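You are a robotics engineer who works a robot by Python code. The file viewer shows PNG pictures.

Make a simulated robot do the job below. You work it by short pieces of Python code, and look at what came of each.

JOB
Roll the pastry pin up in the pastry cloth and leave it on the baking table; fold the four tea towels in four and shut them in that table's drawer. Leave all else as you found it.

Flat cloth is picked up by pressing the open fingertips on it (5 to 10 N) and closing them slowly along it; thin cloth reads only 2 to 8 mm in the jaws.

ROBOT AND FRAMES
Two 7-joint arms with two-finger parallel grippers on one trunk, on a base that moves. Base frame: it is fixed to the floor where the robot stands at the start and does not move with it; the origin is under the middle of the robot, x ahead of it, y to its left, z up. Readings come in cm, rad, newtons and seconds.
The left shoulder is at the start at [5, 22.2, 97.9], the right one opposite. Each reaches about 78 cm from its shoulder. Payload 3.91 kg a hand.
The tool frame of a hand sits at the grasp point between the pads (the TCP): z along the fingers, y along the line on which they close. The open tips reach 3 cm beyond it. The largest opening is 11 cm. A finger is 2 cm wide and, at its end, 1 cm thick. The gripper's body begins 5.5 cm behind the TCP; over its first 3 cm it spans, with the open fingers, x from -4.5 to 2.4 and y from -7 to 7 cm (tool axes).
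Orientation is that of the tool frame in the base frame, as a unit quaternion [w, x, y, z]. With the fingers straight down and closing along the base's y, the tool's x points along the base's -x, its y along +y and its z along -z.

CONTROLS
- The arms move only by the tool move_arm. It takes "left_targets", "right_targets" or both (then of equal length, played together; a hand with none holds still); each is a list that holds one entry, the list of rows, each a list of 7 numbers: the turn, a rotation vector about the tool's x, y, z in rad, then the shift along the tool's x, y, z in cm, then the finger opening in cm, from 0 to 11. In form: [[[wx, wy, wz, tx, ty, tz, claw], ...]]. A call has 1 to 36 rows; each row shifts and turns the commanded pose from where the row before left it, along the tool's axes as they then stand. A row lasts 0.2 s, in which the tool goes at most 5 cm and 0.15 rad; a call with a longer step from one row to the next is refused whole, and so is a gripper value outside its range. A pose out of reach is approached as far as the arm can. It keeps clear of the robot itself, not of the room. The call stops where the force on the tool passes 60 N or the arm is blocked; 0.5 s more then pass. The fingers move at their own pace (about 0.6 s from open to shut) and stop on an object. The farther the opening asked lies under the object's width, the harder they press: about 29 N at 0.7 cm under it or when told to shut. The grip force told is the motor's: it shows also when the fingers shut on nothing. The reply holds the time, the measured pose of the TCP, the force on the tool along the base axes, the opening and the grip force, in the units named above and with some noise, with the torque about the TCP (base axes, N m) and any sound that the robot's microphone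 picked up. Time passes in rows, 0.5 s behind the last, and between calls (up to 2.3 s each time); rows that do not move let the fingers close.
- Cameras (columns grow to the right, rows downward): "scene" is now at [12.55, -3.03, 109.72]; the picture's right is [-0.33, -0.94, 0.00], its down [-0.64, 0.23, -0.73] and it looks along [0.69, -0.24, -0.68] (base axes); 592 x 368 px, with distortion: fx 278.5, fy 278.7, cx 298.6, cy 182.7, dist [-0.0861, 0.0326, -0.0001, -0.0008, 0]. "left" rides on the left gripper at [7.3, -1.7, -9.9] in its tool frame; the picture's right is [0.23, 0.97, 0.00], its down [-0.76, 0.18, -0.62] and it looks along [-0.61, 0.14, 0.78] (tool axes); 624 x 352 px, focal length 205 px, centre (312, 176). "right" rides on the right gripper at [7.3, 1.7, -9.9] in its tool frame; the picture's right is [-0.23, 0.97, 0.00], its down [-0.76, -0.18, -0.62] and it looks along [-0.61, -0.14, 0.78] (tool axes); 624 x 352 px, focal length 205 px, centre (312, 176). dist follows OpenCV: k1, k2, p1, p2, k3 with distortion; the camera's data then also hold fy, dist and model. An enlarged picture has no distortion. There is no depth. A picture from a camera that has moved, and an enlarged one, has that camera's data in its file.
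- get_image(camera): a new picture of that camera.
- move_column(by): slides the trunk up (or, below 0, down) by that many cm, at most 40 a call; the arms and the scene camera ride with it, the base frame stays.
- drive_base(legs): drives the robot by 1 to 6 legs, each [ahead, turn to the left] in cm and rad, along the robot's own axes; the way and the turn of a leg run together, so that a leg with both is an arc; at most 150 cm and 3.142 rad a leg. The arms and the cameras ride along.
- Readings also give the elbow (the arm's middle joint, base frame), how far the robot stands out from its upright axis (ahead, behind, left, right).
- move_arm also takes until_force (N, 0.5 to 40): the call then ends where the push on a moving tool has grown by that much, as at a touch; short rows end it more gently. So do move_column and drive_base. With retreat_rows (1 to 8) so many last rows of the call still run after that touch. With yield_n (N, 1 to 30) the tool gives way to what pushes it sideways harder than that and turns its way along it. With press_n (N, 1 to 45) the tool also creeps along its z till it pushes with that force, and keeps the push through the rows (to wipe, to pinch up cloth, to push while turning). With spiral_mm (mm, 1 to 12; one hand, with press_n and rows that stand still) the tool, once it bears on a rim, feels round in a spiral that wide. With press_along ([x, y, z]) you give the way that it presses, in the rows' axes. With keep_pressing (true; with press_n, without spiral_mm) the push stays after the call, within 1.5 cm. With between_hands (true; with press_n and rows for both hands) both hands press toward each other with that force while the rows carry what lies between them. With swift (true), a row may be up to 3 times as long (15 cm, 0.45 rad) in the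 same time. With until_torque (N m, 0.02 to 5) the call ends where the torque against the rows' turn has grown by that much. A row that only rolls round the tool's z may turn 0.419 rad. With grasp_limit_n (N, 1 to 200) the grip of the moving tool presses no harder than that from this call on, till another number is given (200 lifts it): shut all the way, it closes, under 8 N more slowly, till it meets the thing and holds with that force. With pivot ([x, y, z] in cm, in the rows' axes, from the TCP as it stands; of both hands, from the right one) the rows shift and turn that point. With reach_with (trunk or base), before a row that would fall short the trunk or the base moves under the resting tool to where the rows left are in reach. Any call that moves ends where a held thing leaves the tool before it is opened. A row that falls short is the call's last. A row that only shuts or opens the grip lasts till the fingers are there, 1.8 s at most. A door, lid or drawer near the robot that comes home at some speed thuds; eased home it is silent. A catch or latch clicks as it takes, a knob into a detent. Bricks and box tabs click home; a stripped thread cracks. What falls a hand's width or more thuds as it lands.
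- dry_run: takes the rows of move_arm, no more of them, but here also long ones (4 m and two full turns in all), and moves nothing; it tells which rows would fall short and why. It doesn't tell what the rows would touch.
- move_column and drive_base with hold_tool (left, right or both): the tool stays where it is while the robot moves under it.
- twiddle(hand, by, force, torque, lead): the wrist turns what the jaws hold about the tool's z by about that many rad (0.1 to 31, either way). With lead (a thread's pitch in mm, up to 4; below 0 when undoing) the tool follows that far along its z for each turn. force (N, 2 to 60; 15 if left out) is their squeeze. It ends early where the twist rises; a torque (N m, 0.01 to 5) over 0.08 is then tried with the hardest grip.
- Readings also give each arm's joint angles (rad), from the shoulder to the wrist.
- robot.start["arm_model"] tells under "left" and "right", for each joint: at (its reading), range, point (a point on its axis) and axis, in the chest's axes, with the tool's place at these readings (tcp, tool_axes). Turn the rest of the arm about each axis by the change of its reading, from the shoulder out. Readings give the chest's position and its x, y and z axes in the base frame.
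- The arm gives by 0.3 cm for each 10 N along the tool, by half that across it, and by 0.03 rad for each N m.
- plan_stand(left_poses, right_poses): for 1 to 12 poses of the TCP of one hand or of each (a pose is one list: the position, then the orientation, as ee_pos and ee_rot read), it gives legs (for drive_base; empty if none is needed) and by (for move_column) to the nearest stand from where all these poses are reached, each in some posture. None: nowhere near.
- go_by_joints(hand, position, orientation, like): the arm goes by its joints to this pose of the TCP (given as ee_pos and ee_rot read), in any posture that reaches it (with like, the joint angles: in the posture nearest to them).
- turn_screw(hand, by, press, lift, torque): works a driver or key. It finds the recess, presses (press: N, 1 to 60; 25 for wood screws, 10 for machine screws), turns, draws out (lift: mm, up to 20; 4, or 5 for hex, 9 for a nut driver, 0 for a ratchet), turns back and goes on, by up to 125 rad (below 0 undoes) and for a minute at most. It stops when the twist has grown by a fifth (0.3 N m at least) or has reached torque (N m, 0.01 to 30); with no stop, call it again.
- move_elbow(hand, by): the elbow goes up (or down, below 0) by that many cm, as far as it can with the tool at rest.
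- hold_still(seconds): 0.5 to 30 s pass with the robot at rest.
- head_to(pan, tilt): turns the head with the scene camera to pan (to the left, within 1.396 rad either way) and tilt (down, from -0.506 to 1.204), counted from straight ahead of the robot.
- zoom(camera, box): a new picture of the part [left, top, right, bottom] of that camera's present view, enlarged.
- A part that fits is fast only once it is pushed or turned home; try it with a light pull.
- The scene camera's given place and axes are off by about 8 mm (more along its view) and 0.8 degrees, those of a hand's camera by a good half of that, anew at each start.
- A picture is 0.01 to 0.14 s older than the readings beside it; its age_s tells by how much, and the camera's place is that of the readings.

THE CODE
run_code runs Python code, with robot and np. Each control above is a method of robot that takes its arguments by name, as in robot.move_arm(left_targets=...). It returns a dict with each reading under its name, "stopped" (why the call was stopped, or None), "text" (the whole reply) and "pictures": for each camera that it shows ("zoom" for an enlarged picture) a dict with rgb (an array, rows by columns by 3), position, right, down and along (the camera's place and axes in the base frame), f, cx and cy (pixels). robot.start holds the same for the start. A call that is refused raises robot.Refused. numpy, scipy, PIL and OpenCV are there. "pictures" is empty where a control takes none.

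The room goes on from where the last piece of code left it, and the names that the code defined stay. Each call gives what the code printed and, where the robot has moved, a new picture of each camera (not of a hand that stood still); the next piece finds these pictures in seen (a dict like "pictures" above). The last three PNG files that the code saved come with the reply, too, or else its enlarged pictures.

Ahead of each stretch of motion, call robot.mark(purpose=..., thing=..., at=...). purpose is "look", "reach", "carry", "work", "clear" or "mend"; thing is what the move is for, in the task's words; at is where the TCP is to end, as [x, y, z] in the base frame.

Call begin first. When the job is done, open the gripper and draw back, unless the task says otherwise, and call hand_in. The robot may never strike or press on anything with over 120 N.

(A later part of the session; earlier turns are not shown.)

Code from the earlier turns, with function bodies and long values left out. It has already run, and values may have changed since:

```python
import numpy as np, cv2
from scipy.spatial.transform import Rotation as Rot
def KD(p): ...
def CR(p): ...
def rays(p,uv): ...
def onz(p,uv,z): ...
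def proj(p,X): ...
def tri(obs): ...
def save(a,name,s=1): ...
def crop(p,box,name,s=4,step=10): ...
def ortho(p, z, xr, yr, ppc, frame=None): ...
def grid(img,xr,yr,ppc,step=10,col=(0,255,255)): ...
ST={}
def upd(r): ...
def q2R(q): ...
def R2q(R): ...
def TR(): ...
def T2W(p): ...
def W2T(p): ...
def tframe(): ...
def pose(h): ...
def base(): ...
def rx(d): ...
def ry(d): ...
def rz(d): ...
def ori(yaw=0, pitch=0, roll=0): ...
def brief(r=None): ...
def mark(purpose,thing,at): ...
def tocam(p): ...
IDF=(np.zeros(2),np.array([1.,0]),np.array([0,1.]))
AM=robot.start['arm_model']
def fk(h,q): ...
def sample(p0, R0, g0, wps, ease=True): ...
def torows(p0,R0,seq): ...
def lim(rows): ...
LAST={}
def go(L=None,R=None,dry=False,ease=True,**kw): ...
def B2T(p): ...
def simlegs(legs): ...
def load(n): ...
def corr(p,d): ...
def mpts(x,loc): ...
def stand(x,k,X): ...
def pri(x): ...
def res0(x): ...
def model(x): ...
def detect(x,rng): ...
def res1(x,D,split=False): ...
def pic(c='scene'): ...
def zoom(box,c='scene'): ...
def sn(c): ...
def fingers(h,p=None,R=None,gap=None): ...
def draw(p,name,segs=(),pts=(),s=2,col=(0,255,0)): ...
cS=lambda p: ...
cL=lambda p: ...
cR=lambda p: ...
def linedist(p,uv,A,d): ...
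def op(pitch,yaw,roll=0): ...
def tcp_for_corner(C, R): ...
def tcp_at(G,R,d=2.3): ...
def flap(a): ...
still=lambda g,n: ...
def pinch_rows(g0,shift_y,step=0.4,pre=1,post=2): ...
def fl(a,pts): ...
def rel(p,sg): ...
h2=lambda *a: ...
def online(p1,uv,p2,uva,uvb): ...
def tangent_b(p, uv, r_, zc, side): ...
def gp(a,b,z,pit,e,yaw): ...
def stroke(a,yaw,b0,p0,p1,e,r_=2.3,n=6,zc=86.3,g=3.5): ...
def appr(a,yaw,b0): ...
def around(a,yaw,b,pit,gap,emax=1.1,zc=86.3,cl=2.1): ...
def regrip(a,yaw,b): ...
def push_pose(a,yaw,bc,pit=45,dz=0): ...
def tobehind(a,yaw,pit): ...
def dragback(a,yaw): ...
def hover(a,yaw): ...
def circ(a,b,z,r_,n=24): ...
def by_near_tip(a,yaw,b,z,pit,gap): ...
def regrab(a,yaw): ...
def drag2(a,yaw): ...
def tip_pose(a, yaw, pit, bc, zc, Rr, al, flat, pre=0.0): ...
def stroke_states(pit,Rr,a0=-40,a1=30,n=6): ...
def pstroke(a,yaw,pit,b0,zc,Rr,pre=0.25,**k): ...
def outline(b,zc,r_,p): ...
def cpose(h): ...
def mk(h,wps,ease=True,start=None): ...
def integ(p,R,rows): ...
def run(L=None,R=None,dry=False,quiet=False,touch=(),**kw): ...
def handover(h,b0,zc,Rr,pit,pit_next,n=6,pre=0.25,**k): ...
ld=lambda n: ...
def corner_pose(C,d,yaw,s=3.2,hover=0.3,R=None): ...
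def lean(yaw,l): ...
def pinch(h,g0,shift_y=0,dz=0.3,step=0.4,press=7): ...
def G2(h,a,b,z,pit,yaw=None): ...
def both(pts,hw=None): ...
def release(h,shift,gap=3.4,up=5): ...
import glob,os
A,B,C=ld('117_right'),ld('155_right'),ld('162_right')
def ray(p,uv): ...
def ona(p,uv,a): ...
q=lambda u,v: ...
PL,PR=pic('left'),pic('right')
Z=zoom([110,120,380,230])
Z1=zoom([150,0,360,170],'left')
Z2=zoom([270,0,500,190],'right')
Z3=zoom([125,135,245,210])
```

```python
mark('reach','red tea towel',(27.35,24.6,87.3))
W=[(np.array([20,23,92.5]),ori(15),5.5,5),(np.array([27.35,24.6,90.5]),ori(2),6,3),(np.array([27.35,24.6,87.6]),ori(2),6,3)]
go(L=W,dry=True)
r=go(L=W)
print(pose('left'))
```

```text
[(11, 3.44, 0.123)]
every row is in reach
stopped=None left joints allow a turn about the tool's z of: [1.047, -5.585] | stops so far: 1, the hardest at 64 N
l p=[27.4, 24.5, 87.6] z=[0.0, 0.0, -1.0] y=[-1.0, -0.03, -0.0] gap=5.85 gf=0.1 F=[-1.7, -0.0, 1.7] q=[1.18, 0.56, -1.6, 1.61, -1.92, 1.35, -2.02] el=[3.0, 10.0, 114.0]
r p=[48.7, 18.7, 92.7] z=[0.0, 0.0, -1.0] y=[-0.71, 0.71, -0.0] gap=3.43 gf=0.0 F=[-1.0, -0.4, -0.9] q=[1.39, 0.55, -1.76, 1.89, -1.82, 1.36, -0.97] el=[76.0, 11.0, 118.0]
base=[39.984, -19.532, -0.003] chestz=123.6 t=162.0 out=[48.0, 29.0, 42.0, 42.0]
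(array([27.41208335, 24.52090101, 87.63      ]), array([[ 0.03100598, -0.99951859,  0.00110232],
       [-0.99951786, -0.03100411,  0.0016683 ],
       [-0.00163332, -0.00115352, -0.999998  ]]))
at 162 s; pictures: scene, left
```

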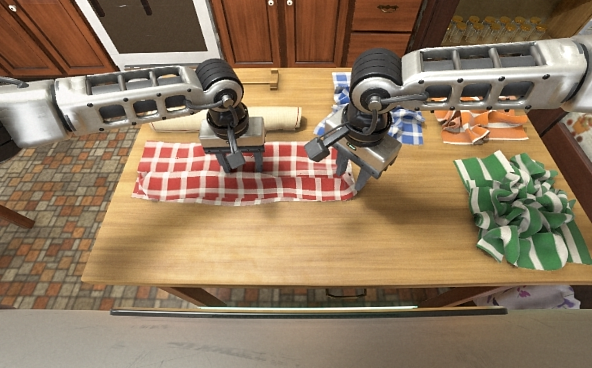

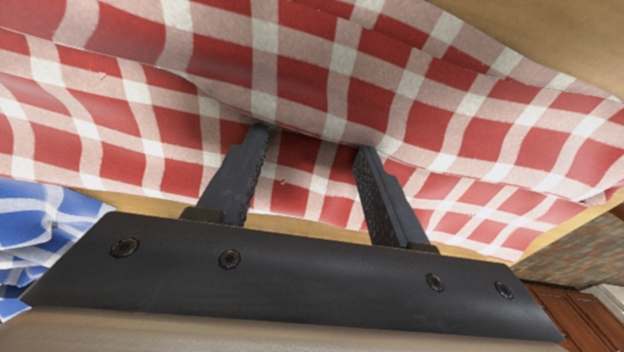

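```python
def pinch2(h,g0,shift_y=0,dz=0.3,step=0.4,post=2):
    R=pose(h)[1]; dn=R.T@np.array([0,0,-1.])
    rows=pinch_rows(g0,shift_y,step=step,pre=2,post=post); rows[0]=[0,0,0,*[float(v) for v in dn*dz],g0]
    return rows,[float(v) for v in dn]
mark('work','red tea towel',(27.35,24.6,87.2))
rows,dn=pinch2('left',6.0,dz=0.4,step=0.5)
r=run(L=rows,press_n=8)
```

```text
stopped=None left joints allow a turn about the tool's z of: [1.047, -5.585] | stops so far: 1, the hardest at 64 N
l p=[27.4, 24.5, 87.3] z=[-0.0, 0.0, -1.0] y=[-1.0, -0.03, 0.0] gap=0.48 gf=7.6 F=[-0.8, -2.4, 7.9] q=[1.18, 0.55, -1.61, 1.6, -1.92, 1.34, -2.02] el=[4.0, 10.0, 113.0]
r p=[48.7, 18.6, 92.8] z=[0.0, 0.0, -1.0] y=[-0.71, 0.71, 0.0] gap=3.43 gf=0.1 F=[-0.5, 0.0, -1.0] q=[1.39, 0.55, -1.76, 1.89, -1.82, 1.36, -0.97] el=[76.0, 11.0, 118.0]
base=[39.984, -19.532, -0.003] chestz=123.6 t=170.3 out=[48.0, 29.0, 42.0, 42.0]
at 170 s; pictures: scene, left
```

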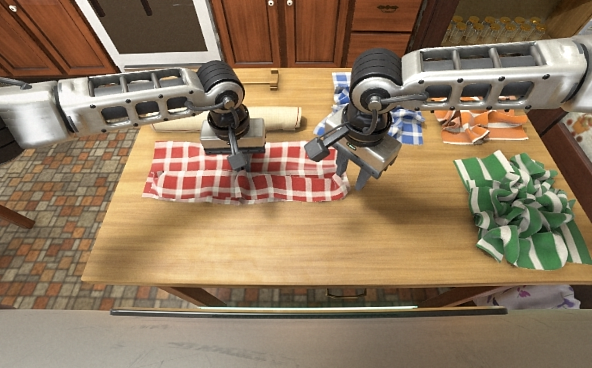

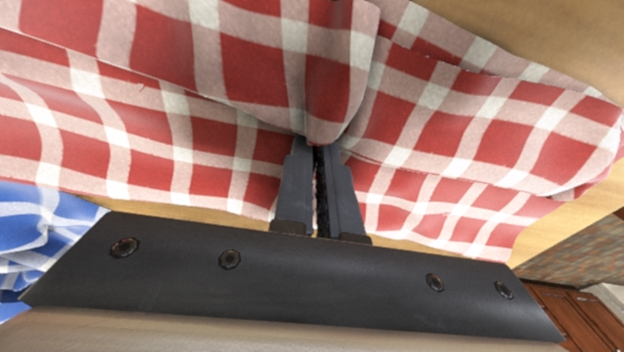

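```python
mark('work','red tea towel',(27.3,19,111))
p,R=pose('left')
W=[(p+[0,0,0.2],R,0,1),(np.array([27.3,23.5,96]),ori(2),0,4),(np.array([27.3,19,111]),ori(0),0,6)]
go(L=W,dry=True)
r=go(L=W)
Z=zoom([140,20,380,230]); draw(Z,'a.png',s=2)
draw(pic('right'),'b.png')
```

```text
[(11, 3.13, 0.008)]
every row is in reach
stopped=None left joints allow a turn about the tool's z of: [1.047, -4.887] | stops so far: 1, the hardest at 64 N
l p=[27.2, 19.0, 110.6] z=[0.0, -0.0, -1.0] y=[-1.0, -0.0, -0.0] gap=0.42 gf=4.9 F=[-1.4, -1.2, 0.1] q=[1.55, 0.68, -1.34, 1.99, -1.49, 1.78, -1.83] el=[0.0, 10.0, 124.0]
r p=[48.7, 18.7, 92.7] z=[0.0, 0.0, -1.0] y=[-0.71, 0.71, -0.0] gap=3.43 gf=0.1 F=[-0.2, -0.2, -0.7] q=[1.39, 0.55, -1.76, 1.89, -1.82, 1.36, -0.97] el=[76.0, 11.0, 118.0]
base=[39.984, -19.532, -0.003] chestz=123.6 t=173.0 out=[44.0, 29.0, 46.0, 42.0]
at 174 s; pictures: scene, left, a.png, b.png
```

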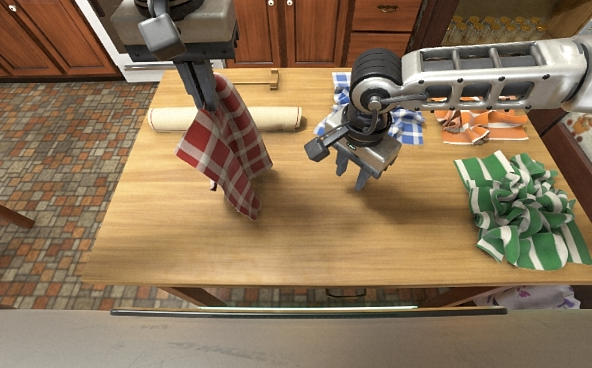

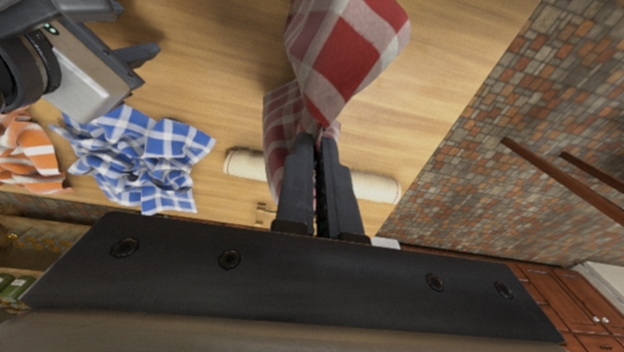

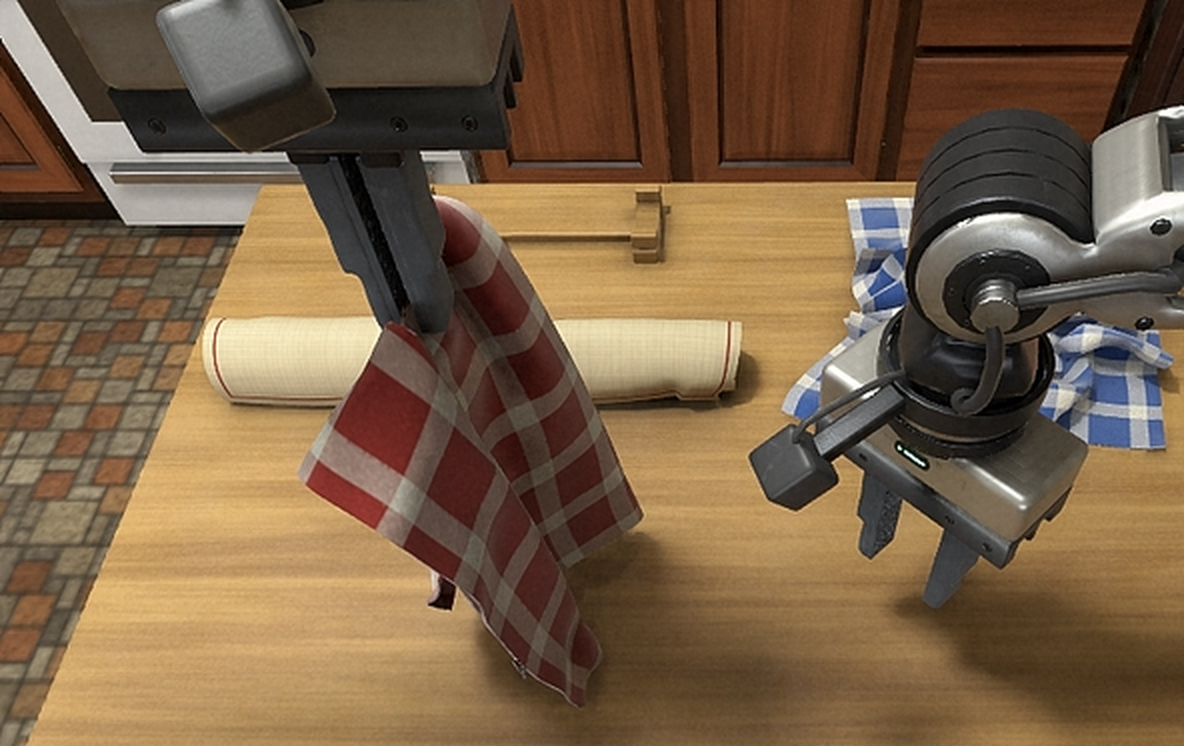

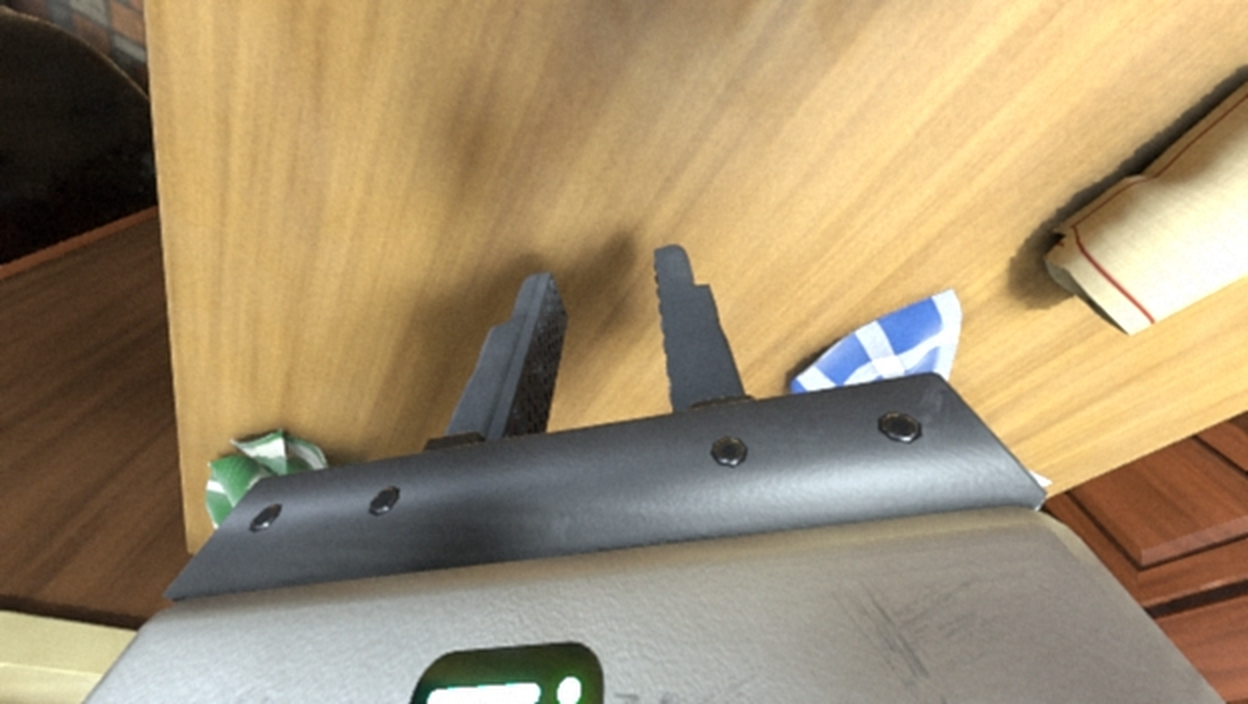

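```python
Z=zoom([140,20,380,230])
for nm,u in (('Rnear',(585,705)),('Rfar',(640,520)),('Lnear',(440,605)),('Rmid',(560,565))):
    print(nm,[np.round(onz(Z,h2(*u),z),1) for z in (85,87,89)])
def tipw(a,b,z,R,g=0,n=3): return (np.array([a,b,z],float)-R[:,2]*3,R,g,n)
WR=[tipw(24.5,16.5,104.3,op(0,0,-8),0,3),tipw(17,14,98.5,op(0,0,-25),0,4),tipw(9,13,92.5,op(0,0,-42),0,4),tipw(3,13,88,op(0,0,-56),0,3),tipw(-0.6,13,85.3,op(0,0,-65),0,4)]
print(np.round(op(0,0,-65),2))
go(L=WR,dry=True)
print(LAST['r']['text'])
```

```text
Rnear [array([30.9, 12.8, 85. ]), array([31.3, 11.9, 87. ]), array([31.6, 10.9, 89. ])]
Rfar [array([33.3, 25.4, 85. ]), array([33.6, 23.9, 87. ]), array([33.8, 22.5, 89. ])]
Lnear [array([21.8, 19.2, 85. ]), array([22.5, 18.1, 87. ]), array([23.2, 16.9, 89. ])]
Rmid [array([28.6, 22. , 85. ]), array([29.1, 20.8, 87. ]), array([29.5, 19.5, 89. ])]
[[ 0.   -0.42  0.91]
 [-1.    0.    0.  ]
 [ 0.   -0.91 -0.42]]
[(18, 2.96, 0.088)]
left hand would fall short: row 12, 13, 14, 15, 16, 17, 18 (row 12: joint 7 at its end (1 is at the shoulder); short by 2.3 cm and 0.07 rad; another posture of the arm reaches the last pose; with reach_with the robot looks for a place from which the rows are in reach)
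time_s: 173.0
left_ee_pos: [70.7, -49.37, 110.62]
left_ee_rot: [-0.001, -0.565, 0.825, -0.002]
left_contact_force: [-1.7, -0.6, 0.1]
left_moment: [0.07, -0.21, -0.01]
left_finger_gap: 0.42
left_gripper_force: 4.9
left_joint angles: [1.552, 0.677, -1.34, 1.986, -1.491, 1.777, -1.826]
left_elbow: [42.5, -48.1, 123.6]
right_ee_pos: [90.68, -57.53, 92.73]
right_ee_rot: [0.001, -0.206, 0.979, 0.0]
right_contact_force: [-0.3, -0.1, -0.7]
right_moment: [-0.09, -0.04, -0.22]
right_finger_gap: 3.43
right_gripper_force: 0.1
right_joint angles: [1.386, 0.552, -1.758, 1.892, -1.817, 1.356, -0.974]
right_elbow: [113.4, -74.1, 118.4]
left joints allow a turn about the tool's z of: [1.047, -4.887]
trunk travel left (down, up): [-47.8, 0.5]
robot x, y, heading: [68.65, -89.93, 1.196]
stands out: [44.0, 29.0, 46.0, 42.0]
chest position: [68.55, -89.74, 123.58]
chest axes: [[0.362, 0.9322, 0.0], [-0.9322, 0.362, 0.0], [0.0, 0.0, 1.0]]
head pan, tilt: [-0.002, 1.019]
stops so far: 1, the hardest at 64 N
at 175 s; pictures: scene, 275_zoom.png
```

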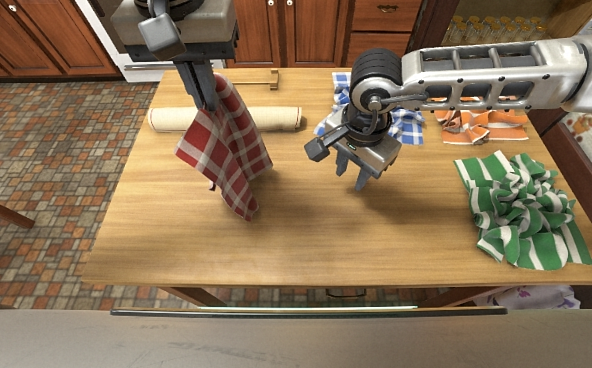

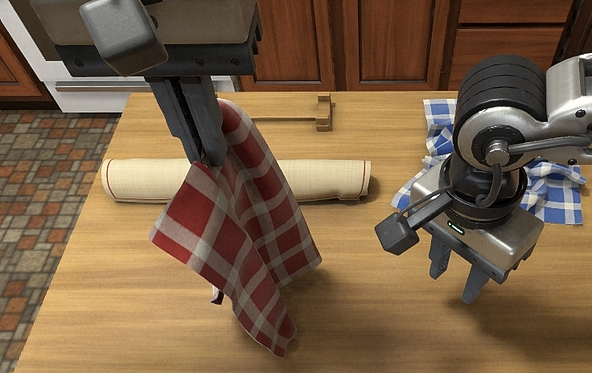

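```python
def layR(w,roll): return rz(w)@op(0,0,roll)
for name,W in (
 ('left,45',[tipw(24.5,16.5,104.3,layR(0,-8),0,3),tipw(17,14,98.5,layR(0,-20),0,4),tipw(9,13,92.5,layR(0,-32),0,4),tipw(3,13,88,layR(0,-40),0,3),tipw(-0.6,13,85.3,layR(0,-45),0,4)]),
 ('left,w15',[tipw(24.5,17,104.3,layR(8,-8),0,3),tipw(17,15,98.5,layR(15,-25),0,4),tipw(9,13,92.5,layR(15,-42),0,4),tipw(3,11.5,88,layR(15,-52),0,3),tipw(-0.6,10.5,85.3,layR(15,-58),0,4)]),
 ('front',[tipw(13,24,106.5,layR(85,0),0,11),tipw(11.5,17,98.5,layR(90,-22),0,4),tipw(11.5,9.5,92.5,layR(90,-38),0,4),tipw(11.5,3.5,88,layR(90,-48),0,3),tipw(11.5,0.2,85.3,layR(90,-55),0,4)]),
 ):
    print(name); go(L=W,dry=True)
```

```text
left,45
[(18, 2.86, 0.053)]
left hand would fall short: row 12, 14, 15, 16, 17, 18 (row 12: joint 7 at its end (1 is at the shoulder); short by 2.4 cm and 0.052 rad; another posture of the arm reaches the last pose; with reach_with the robot looks for a place from which the rows are in reach)
left,w15
[(18, 2.95, 0.083)]
left hand would fall short: row 11, 12, 13, 14, 15, 16, 17, 18 (row 11: joint 7 at its end (1 is at the shoulder); short by 0.7 cm and 0.017 rad; another posture of the arm reaches the last pose; with reach_with the robot looks for a place from which the rows are in reach)
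front
[(26, 3.77, 0.159)]
left hand would fall short: row 17, 18, 19, 20, 21, 22, 23, 24, 25, 26 (row 17: joint 4 at its end (1 is at the shoulder); short by 2.6 cm and 0.07 rad; another posture of the arm reaches the last pose; with reach_with the robot looks for a place from which the rows are in reach)
at 175 s; pictures: scene
```

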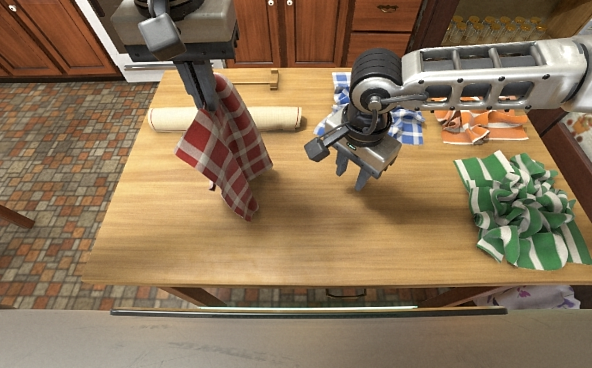

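```python
for h in('left','right'):
    print(h,np.round(AM[h]['range'],2).tolist())
print(np.round(AM['left']['point'],1).tolist()); print(np.round(AM['left']['axis'],2).tolist())
def chest(bs=None,cz=None):
    a,b,t=base() if bs is None else bs
    cz=ST['chest position'][2] if cz is None else cz
    return np.array([a,b+0.2,cz]), rz(np.degrees(t)+90)
def ik(h,P,R,q0,bs=None,cz=None,it=60,null=0.0):
    o,C=chest(bs,cz); Pc=C.T@(np.array(P,float)-o); Rc=C.T@R
    rg=np.array(AM[h]['range']); q=np.array(q0,float)
    for k in range(it):
        p,Rf,pts,axs=fk(h,q)
        e=np.r_[(Pc-p)/30,Rot.from_matrix(Rc@Rf.T).as_rotvec()]
        J=np.r_[np.cross(axs,p-pts).T/30,axs.T]
        w=np.ones(7)
        for rep in range(3):
            Jw=J*w; dq=w*(Jw.T@np.linalg.solve(Jw@Jw.T+1e-4*np.eye(6),e))
            bad=((q<=rg[:,0]+0.03)&(dq<0))|((q>=rg[:,1]-0.03)&(dq>0))
            if not bad.any(): break
            w[bad]=0
        dq*=min(1,0.3/(np.abs(dq).max()+1e-9))
        q=np.clip(q+dq,rg[:,0]+0.03,rg[:,1]-0.03)
        if np.linalg.norm(e)<2e-4: break
    p,Rf,pts,axs=fk(h,q)
    return q,np.linalg.norm(Pc-p),np.linalg.norm(Rot.from_matrix(Rc@Rf.T).as_rotvec()),C@pts[3]+o
q=ST['left_joint angles']; o,C=chest(); print(C@fk('left',q)[0]+o,pose('left')[0])
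def track(h,W,q0=None,start=None,bs=None,cz=None,show=True):
    q=np.array(ST[h+'_joint angles'] if q0 is None else q0); p,R=pose(h) if start is None else start
    worst=0; T=np.cumsum([w[3] for w in W])
    for i,(P,Rn,g) in enumerate(sample(p,R,0,W)):
        q,ep,er,el=ik(h,P,Rn,q,bs,cz); worst=max(worst,ep+30*er)
        if show and (i+1) in T: print(i+1,np.round(q,2),round(ep,1),round(er,2),np.round(el))
    return q,worst
track('left',WR)
```

```text
left [[-1.15, 2.97], [-0.4, 2.57], [-2.57, 2.57], [0.03, 2.51], [-2.86, 2.86], [-2.01, 2.01], [-3.0, 3.0]]
right [[-1.15, 2.97], [-0.4, 2.57], [-2.57, 2.57], [0.03, 2.51], [-2.86, 2.86], [-2.01, 2.01], [-3.0, 3.0]]
[[5.0, 15.8, 0.0], [5.0, 22.2, 0.0], [13.4, 23.6, 2.6], [33.4, 24.7, 8.8], [38.7, 17.3, 11.2], [46.4, -0.2, 15.3], [46.4, -0.2, 9.8]]
[[0.0, -1.0, 0.0], [-0.29, 0.0, 0.96], [-0.95, -0.15, -0.29], [0.3, -0.09, -0.95], [-0.39, 0.9, -0.21], [0.92, 0.4, 0.0], [0.0, -0.0, 1.0]]
[ 27.50416367  19.10476137 110.62120106] [ 27.15154906  18.99848108 110.62      ]
3 [ 1.42  0.92 -1.31  2.16 -1.52  1.61 -1.9 ] 0.0 0.0 [ -5.   5. 121.]
7 [ 1.14  1.4  -1.3   2.19 -1.39  1.19 -2.43] 0.0 0.0 [-11.  -8. 121.]
11 [-0.2   0.91  0.23  1.83 -1.46  1.63 -2.97] 0.3 0.02 [ -6. -16. 106.]
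14 [-0.05  0.64  0.45  1.61 -1.56  1.98 -2.97] 5.7 0.17 [ -1. -14. 100.]
18 [-0.05  0.64  0.48  1.47 -1.47  1.98 -2.97] 9.0 0.27 [ -1. -14. 100.]
at 175 s; pictures: none, as the robot has not moved
```

```python
import json
fs=sorted(f[:-5] for f in os.listdir('pics') if f.endswith('scene.json'))
last=None
for f in fs:
    p=ld(f); k=(tuple(np.round(np.array(p['position'])/3)),tuple(np.round(p['along'],1)))
    if k!=last: print(f,np.round(p['position'],0),np.round(p['along'],2))
    last=k
print(robot.start['stands out'])
```

```text
000_scene [-45.  41. 110.] [ 0.74  0.03 -0.68]
005_scene [-44.  41. 113.] [ 0.94  0.04 -0.34]
008_scene [-47.  35. 111.] [ 0.62 -0.59 -0.52]
012_scene [-47.  35. 131.] [ 0.62 -0.59 -0.52]
019_scene [-43.  27. 131.] [ 0.3  -0.77 -0.56]
022_scene [-49.  27. 131.] [-0.3  -0.77 -0.56]
026_scene [ 36. -29. 129.] [ 0.02  0.7  -0.71]
039_scene [ 36. -31. 128.] [ 0.01  0.53 -0.85]
045_scene [ 39.  -9. 128.] [-0.01  0.53 -0.85]
051_scene [ 40.  -9. 128.] [-0.01  0.53 -0.85]
061_scene [ 40.  -9. 133.] [-0.01  0.53 -0.85]
155_scene [ 40.  -9. 134.] [-0.01  0.53 -0.85]
168_scene [ 39.  -9. 133.] [-0.01  0.53 -0.85]
171_scene [ 40.  -9. 134.] [-0.01  0.53 -0.85]
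[51.0, 29.0, 31.0, 58.0]
at 175 s; pictures: none, as the robot has not moved
```

```python
for n,f in zip('abc',('005_scene','012_scene','026_scene')):
    p=ld(f)
    segs=[([100,-30,z],[100,60,z]) for z in (92,120,140)]+[([100,b,0],[100,b,140]) for b in (-30,0,30)]
    draw(p,n+'.png',segs=segs,pts=[(113,-5,120),(113,10,120),(113,-5,130)])
```

```text
at 175 s; pictures: a.png, b.png, c.png
```

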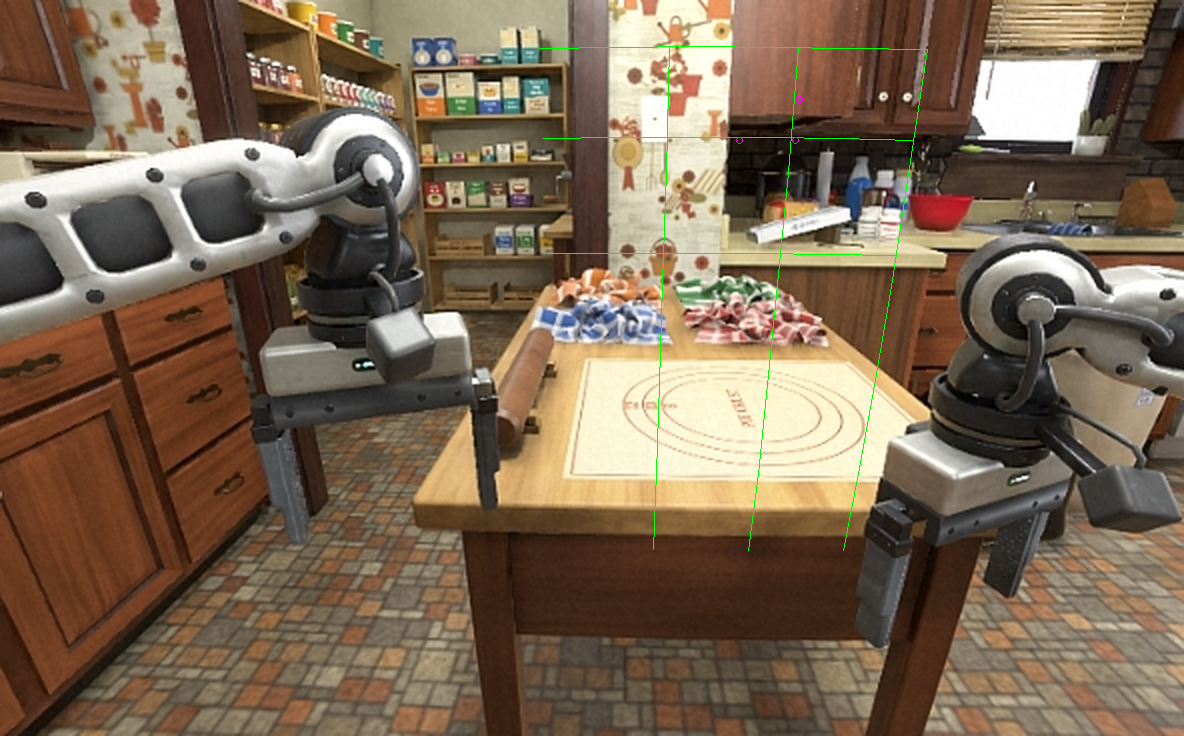

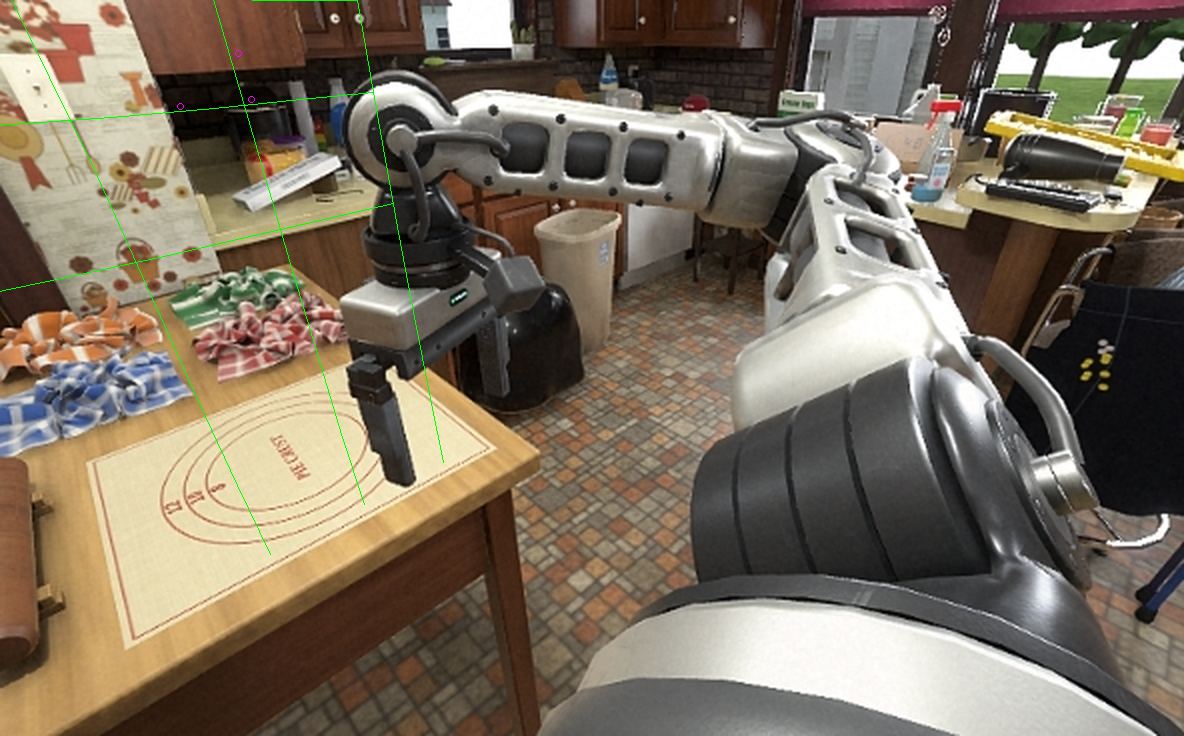

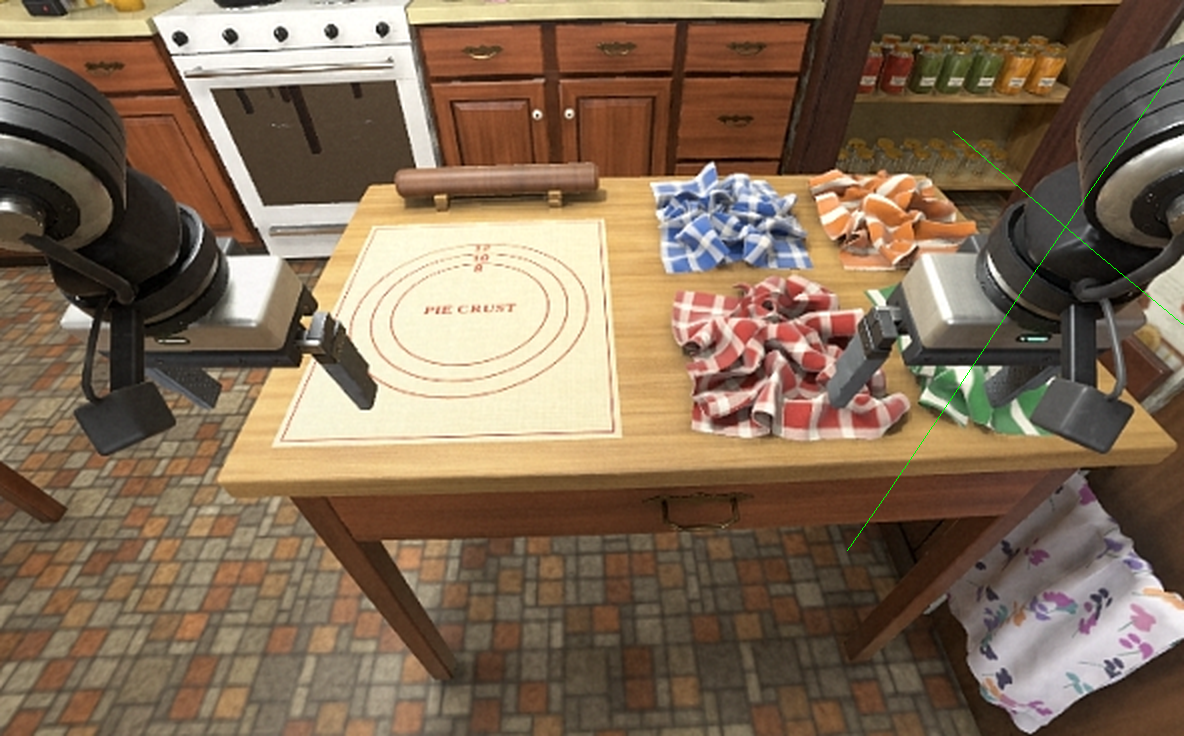

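```python
P5,P12=ld('005_scene'),ld('012_scene')
for nm,u,v in (('switch',(655,117),(40,89)),('cab back',(730,117),(158,73)),('cab front',(850,116),(303,66)),('basket',(663,240),(133,238)),('box',(755,240),(243,208)),('counter',(722,250),(215,248))):
    print(nm,tri([(P5,h2(*u)),(P12,h2(*v))]))
```

```text
switch (array([108.19456708,  32.36043411, 125.190458  ]), [0.23, 0.23])
cab back (array([124.70936892,  10.48650458, 126.58194807]), [0.14, 0.14])
cab front (array([115.0275618 , -19.39534325, 126.48313697]), [0.03, 0.03])
basket (array([118.44676787,  28.47227821,  92.91037045]), [0.47, 0.47])
box (array([127.5876169 ,   0.78530822,  92.3082403 ]), [0.46, 0.46])
counter (array([89.64482932, 16.65504733, 94.20913529]), [0.43, 0.43])
at 175 s; pictures: none, as the robot has not moved
```

```python
P26=ld('026_scene')
for u in((935,640),(985,735),(900,560),(880,520)): print(np.round(onz(P26,h2(*u),0),1))
S=pic('scene')
Zr=zoom([470,40,592,220]); draw(Zr,'a.png',s=1)
crop(P5,(290,20,480,160),'b.png',s=6); crop(P12,(0,0,190,160),'c.png',s=6)
```

```text
[112.9   7.5   0. ]
[114.9 -11.1   0. ]
[112.4  26.6   0. ]
[111.5  37.7   0. ]
at 175 s; pictures: a.png, b.png, c.png
```

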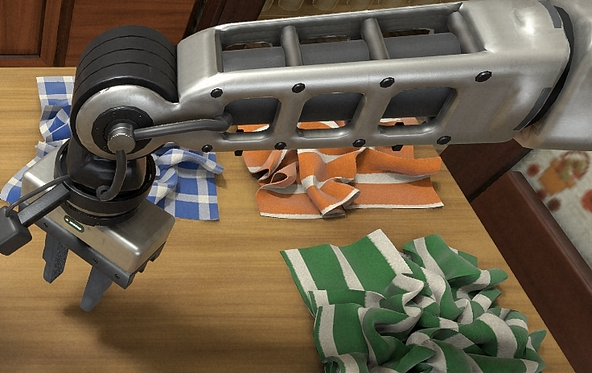

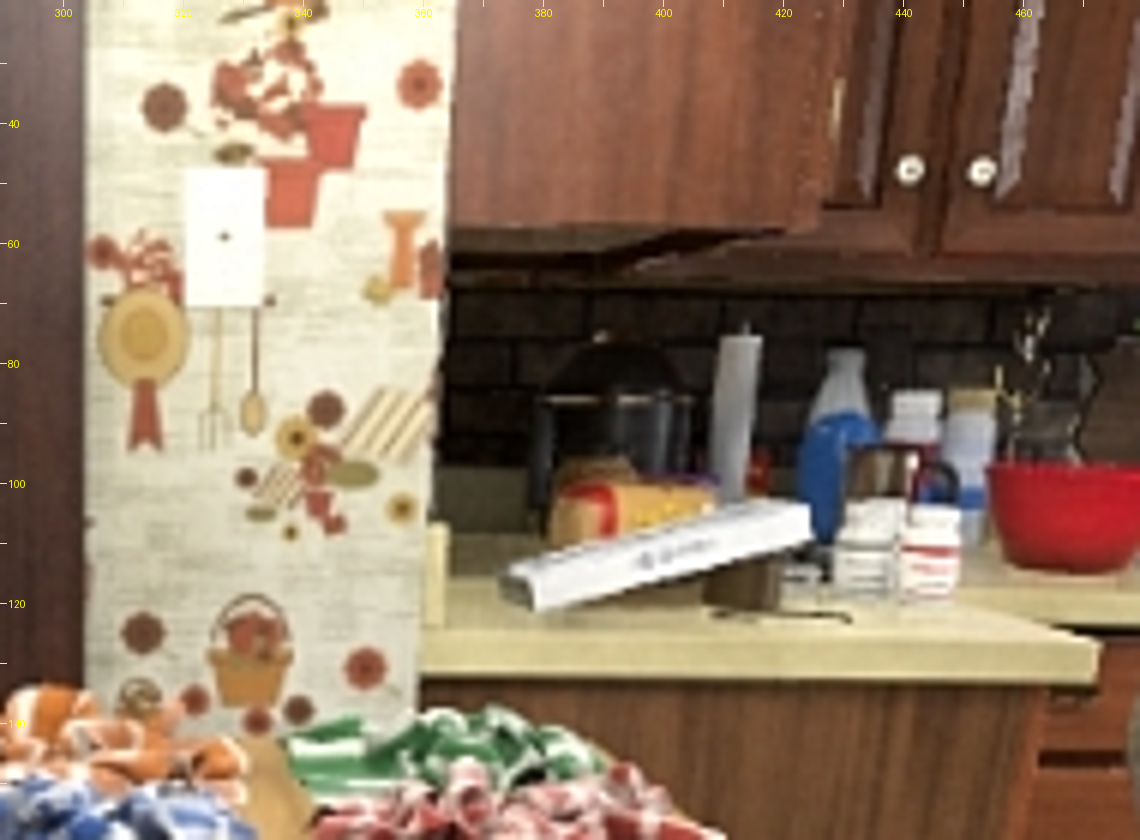

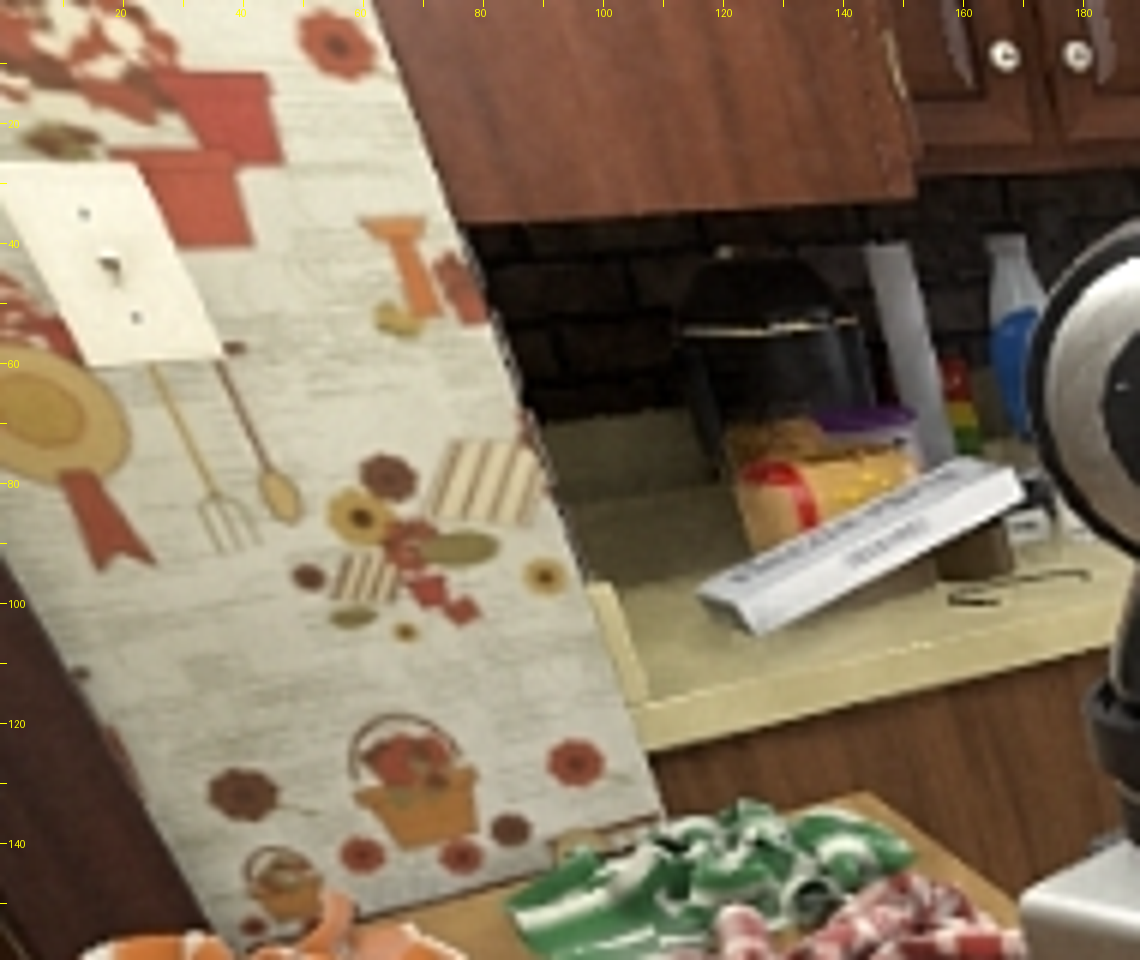

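```python
bs=(56,-19.5,0)
p,R=pose('left'); st=(p+[16,0,0],R)
WF=[tipw(13,23,107,layR(80,0),0,12),tipw(11,17,98.5,layR(90,-18),0,4),tipw(11,9.5,92.5,layR(90,-35),0,4),tipw(11,3.5,88,layR(90,-47),0,3),tipw(11,0.2,85.3,layR(90,-55),0,4)]
print(track('left',WF,start=st,bs=bs))
for legs in ([[-14,0.6],[-12,-0.6],[12,-0.6],[14,0.6]],[[-16,0.62],[-12,-0.62],[12,-0.62],[16,0.62]],[[-8,0.55],[-10,0],[0,-1.1],[10,0],[8,0.55]],[[-22,0.7],[0,-1.4],[22,0.7]]):
    print(legs); simlegs(legs)
```

```text
12 [ 1.51  1.3  -1.32  1.63 -1.57  1.76 -1.41] 0.0 0.0 [  6.  -4. 124.]
16 [ 1.29  1.75 -1.47  2.06 -1.72  1.09 -1.22] 0.0 0.0 [  4. -17. 125.]
20 [ 1.24  2.07 -1.92  2.26 -2.27  0.41 -1.  ] 0.0 0.0 [  7. -26. 127.]
23 [ 1.56  2.34 -2.44  2.18 -2.75  0.07 -0.96] 0.0 0.0 [ 12. -34. 122.]
27 [ 1.59  2.46 -2.54  2.07 -2.83 -0.18 -1.  ] 2.1 0.03 [ 14. -37. 121.]
(array([ 1.5923859 ,  2.45800311, -2.53563   ,  2.06597126, -2.83234   ,
       -0.18083766, -0.99748028]), np.float64(2.9495428240750288))
[[-14, 0.6], [-12, -0.6], [12, -0.6], [14, 0.6]]
44.0 -32.7 124.2
47.5 -44.0 89.8
51.0 -32.7 55.5
55.1 -19.6 89.8
[[-16, 0.62], [-12, -0.62], [12, -0.62], [16, 0.62]]
44.7 -34.5 125.4
48.3 -45.8 89.8
52.0 -34.6 54.3
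56.8 -19.6 89.8
[[-8, 0.55], [-10, 0], [0, -1.1], [10, 0], [8, 0.55]]
42.1 -27.1 121.4
47.3 -35.7 121.4
47.3 -35.7 58.3
52.6 -27.2 58.3
54.7 -19.6 89.8
[[-22, 0.7], [0, -1.4], [22, 0.7]]
47.3 -39.8 129.9
47.3 -39.8 49.7
54.8 -19.6 89.8
at 175 s; pictures: none, as the robot has not moved
```

```python
simlegs([[-15,0.6],[-12,-0.6]])
bs=(47.8,-45,0); p,R=pose('left'); st=(p+[7.8,-25.5,0],R)
WF=[tipw(13,19,107,layR(80,-22),0,12),tipw(11,15,98.5,layR(90,-32),0,4),tipw(11,9,92.5,layR(90,-42),0,4),tipw(11,3.5,88,layR(90,-52),0,3),tipw(11,0.2,85.3,layR(90,-60),0,4)]
q,w=track('left',WF,start=st,bs=bs); print(w)
if w<0.5:
    mark('carry','red tea towel',st[0])
    r=upd(robot.drive_base(legs=[[-15,0.6],[-12,-0.6]])); brief(r)
```

```text
44.3 -33.7 124.2
47.8 -45.0 89.8
12 [ 1.5   0.77 -1.28  1.05 -1.77  1.37 -1.49] 0.0 0.0 [  6. -17. 123.]
16 [ 1.25  1.04 -1.32  1.48 -1.99  1.02 -1.07] 0.0 0.0 [  1. -24. 119.]
20 [ 1.    1.24 -1.37  1.78 -2.4   0.71 -0.67] 0.0 0.0 [ -2. -30. 118.]
23 [-0.14  1.02 -0.27  1.91 -2.83  0.64 -0.8 ] 0.0 0.0 [  1. -40. 107.]
27 [-0.4   0.63  0.06  1.9  -2.83  0.45 -1.24] 0.0 0.0 [  8. -47. 101.]
1.550858555947347e-06
stopped=None stops so far: 1, the hardest at 64 N
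l p=[35.5, -5.9, 110.6] z=[0.0, -0.0, -1.0] y=[-1.0, 0.01, -0.0] gap=0.40 gf=4.8 F=[-1.4, -1.5, -0.2] q=[1.55, 0.68, -1.34, 1.99, -1.49, 1.78, -1.82] el=[9.0, -14.0, 124.0]
r p=[57.0, -6.5, 92.7] z=[0.0, 0.0, -1.0] y=[-0.69, 0.72, -0.0] gap=3.43 gf=0.0 F=[2.0, -1.0, 0.1] q=[1.38, 0.55, -1.76, 1.89, -1.82, 1.36, -0.97] el=[84.0, -14.0, 118.0]
base=[47.549, -44.286, -0.014] chestz=123.6 t=179.1 out=[44.0, 29.0, 46.0, 42.0]
at 179 s; pictures: scene, right, left
```

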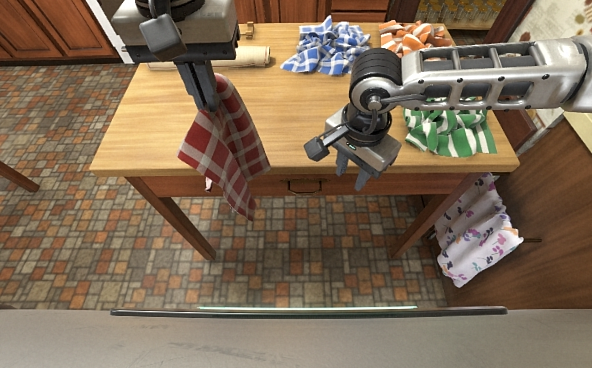

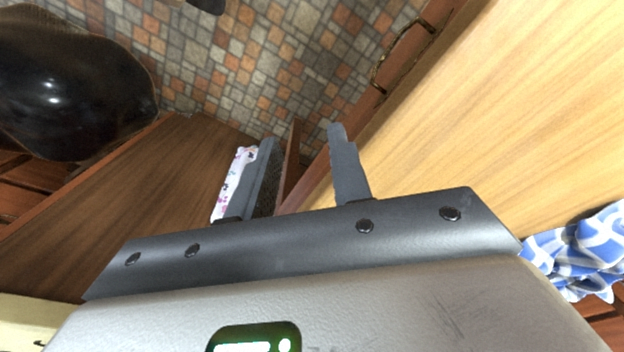

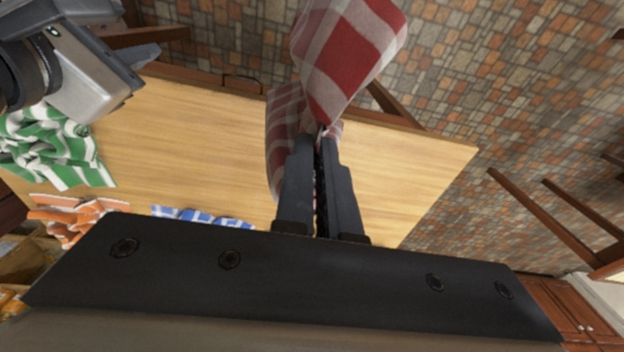

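```python
S=pic('scene'); print([np.round(onz(S,u,83.9),1) for u in((90,168),(519,163))])
WF=[tipw(24,8,109.5,layR(40,-10),0,6),tipw(12.5,20,107.5,layR(86,-22),0,7),tipw(11.5,18.5,103.5,layR(90,-27),0,3),tipw(11.5,14.5,98,layR(90,-33),0,3),tipw(11.5,9,92.5,layR(90,-42),0,4),tipw(11.5,3.5,88,layR(90,-50),0,3),tipw(11.5,0.3,85.3,layR(90,-56),0,4)]
r=go(L=WF,dry=True)
```

```text
[array([-0.1,  1.3, 83.9]), array([97.8,  0.9, 83.9])]
[(30, 3.56, 0.141)]
every row is in reach
at 182 s; pictures: scene
```

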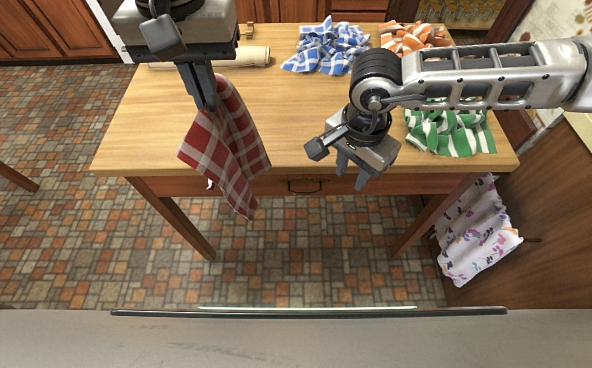

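```python
mark('work','red tea towel',WF[-1][0])
r=go(L=WF)
Z=zoom([70,70,230,200]); draw(Z,'a.png',s=2)
draw(pic('left'),'b.png')
```

```text
stopped=None left joints allow a turn about the tool's z of: [1.92, -2.094] | stops so far: 1, the hardest at 64 N
l p=[11.5, -2.3, 86.9] z=[-0.0, 0.83, -0.56] y=[-0.0, -0.56, -0.83] gap=0.37 gf=3.9 F=[-2.3, -0.4, 2.4] q=[-0.4, 0.69, 0.03, 1.95, -2.87, 0.55, -1.13] el=[6.0, -46.0, 102.0]
r p=[57.0, -6.5, 92.7] z=[0.0, 0.0, -1.0] y=[-0.69, 0.72, -0.0] gap=3.43 gf=0.0 F=[1.7, -1.3, -0.2] q=[1.39, 0.55, -1.76, 1.89, -1.82, 1.36, -0.97] el=[84.0, -14.0, 118.0]
base=[47.557, -44.305, -0.016] chestz=123.5 t=189.4 out=[45.0, 29.0, 48.0, 42.0]
at 189 s; pictures: scene, left, a.png, b.png
```

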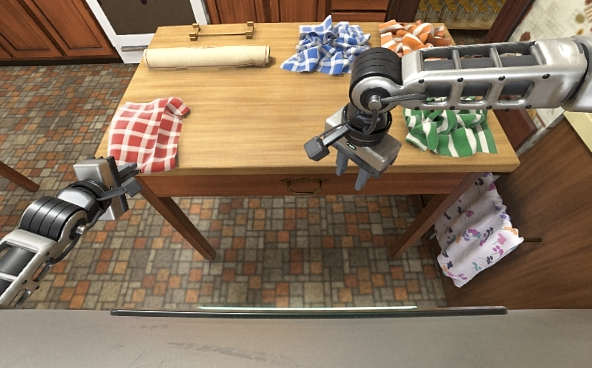

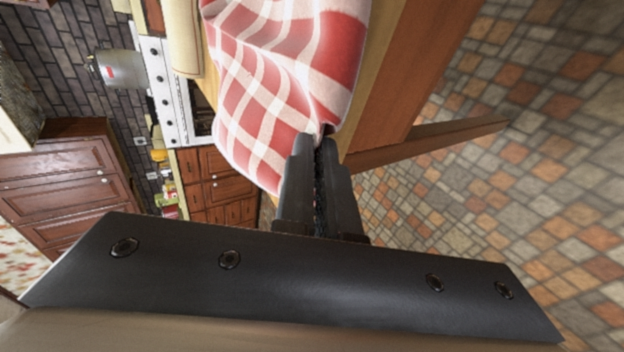

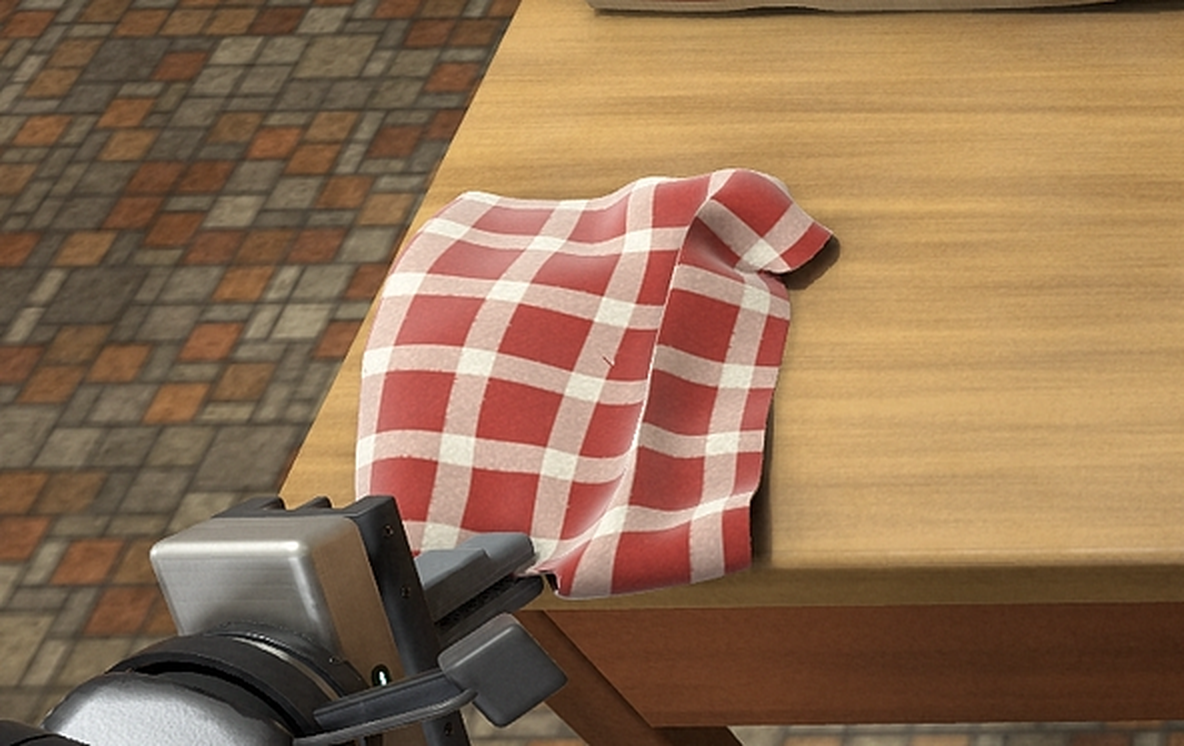

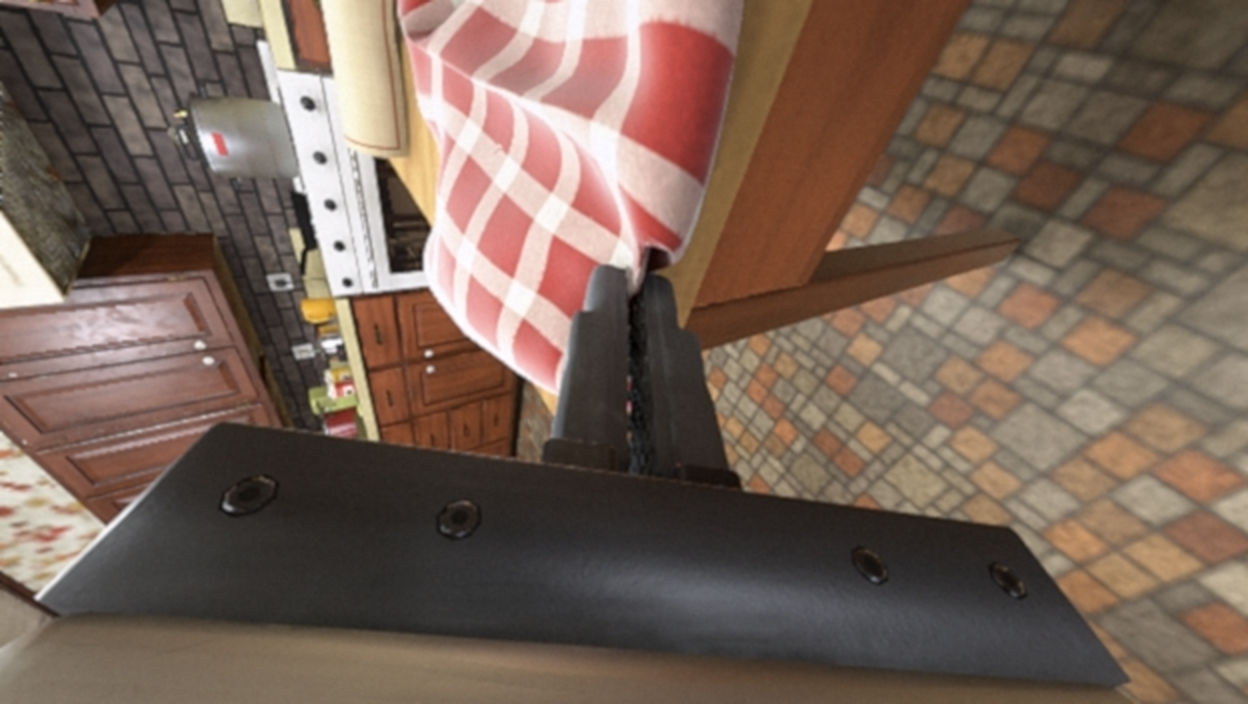

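```python
PL=zoom([190,0,380,210],'left'); draw(PL,'b.png',s=2)
print(PL['rgb'].shape)
```

```text
(352, 624, 3)
at 189 s; pictures: b.png
```

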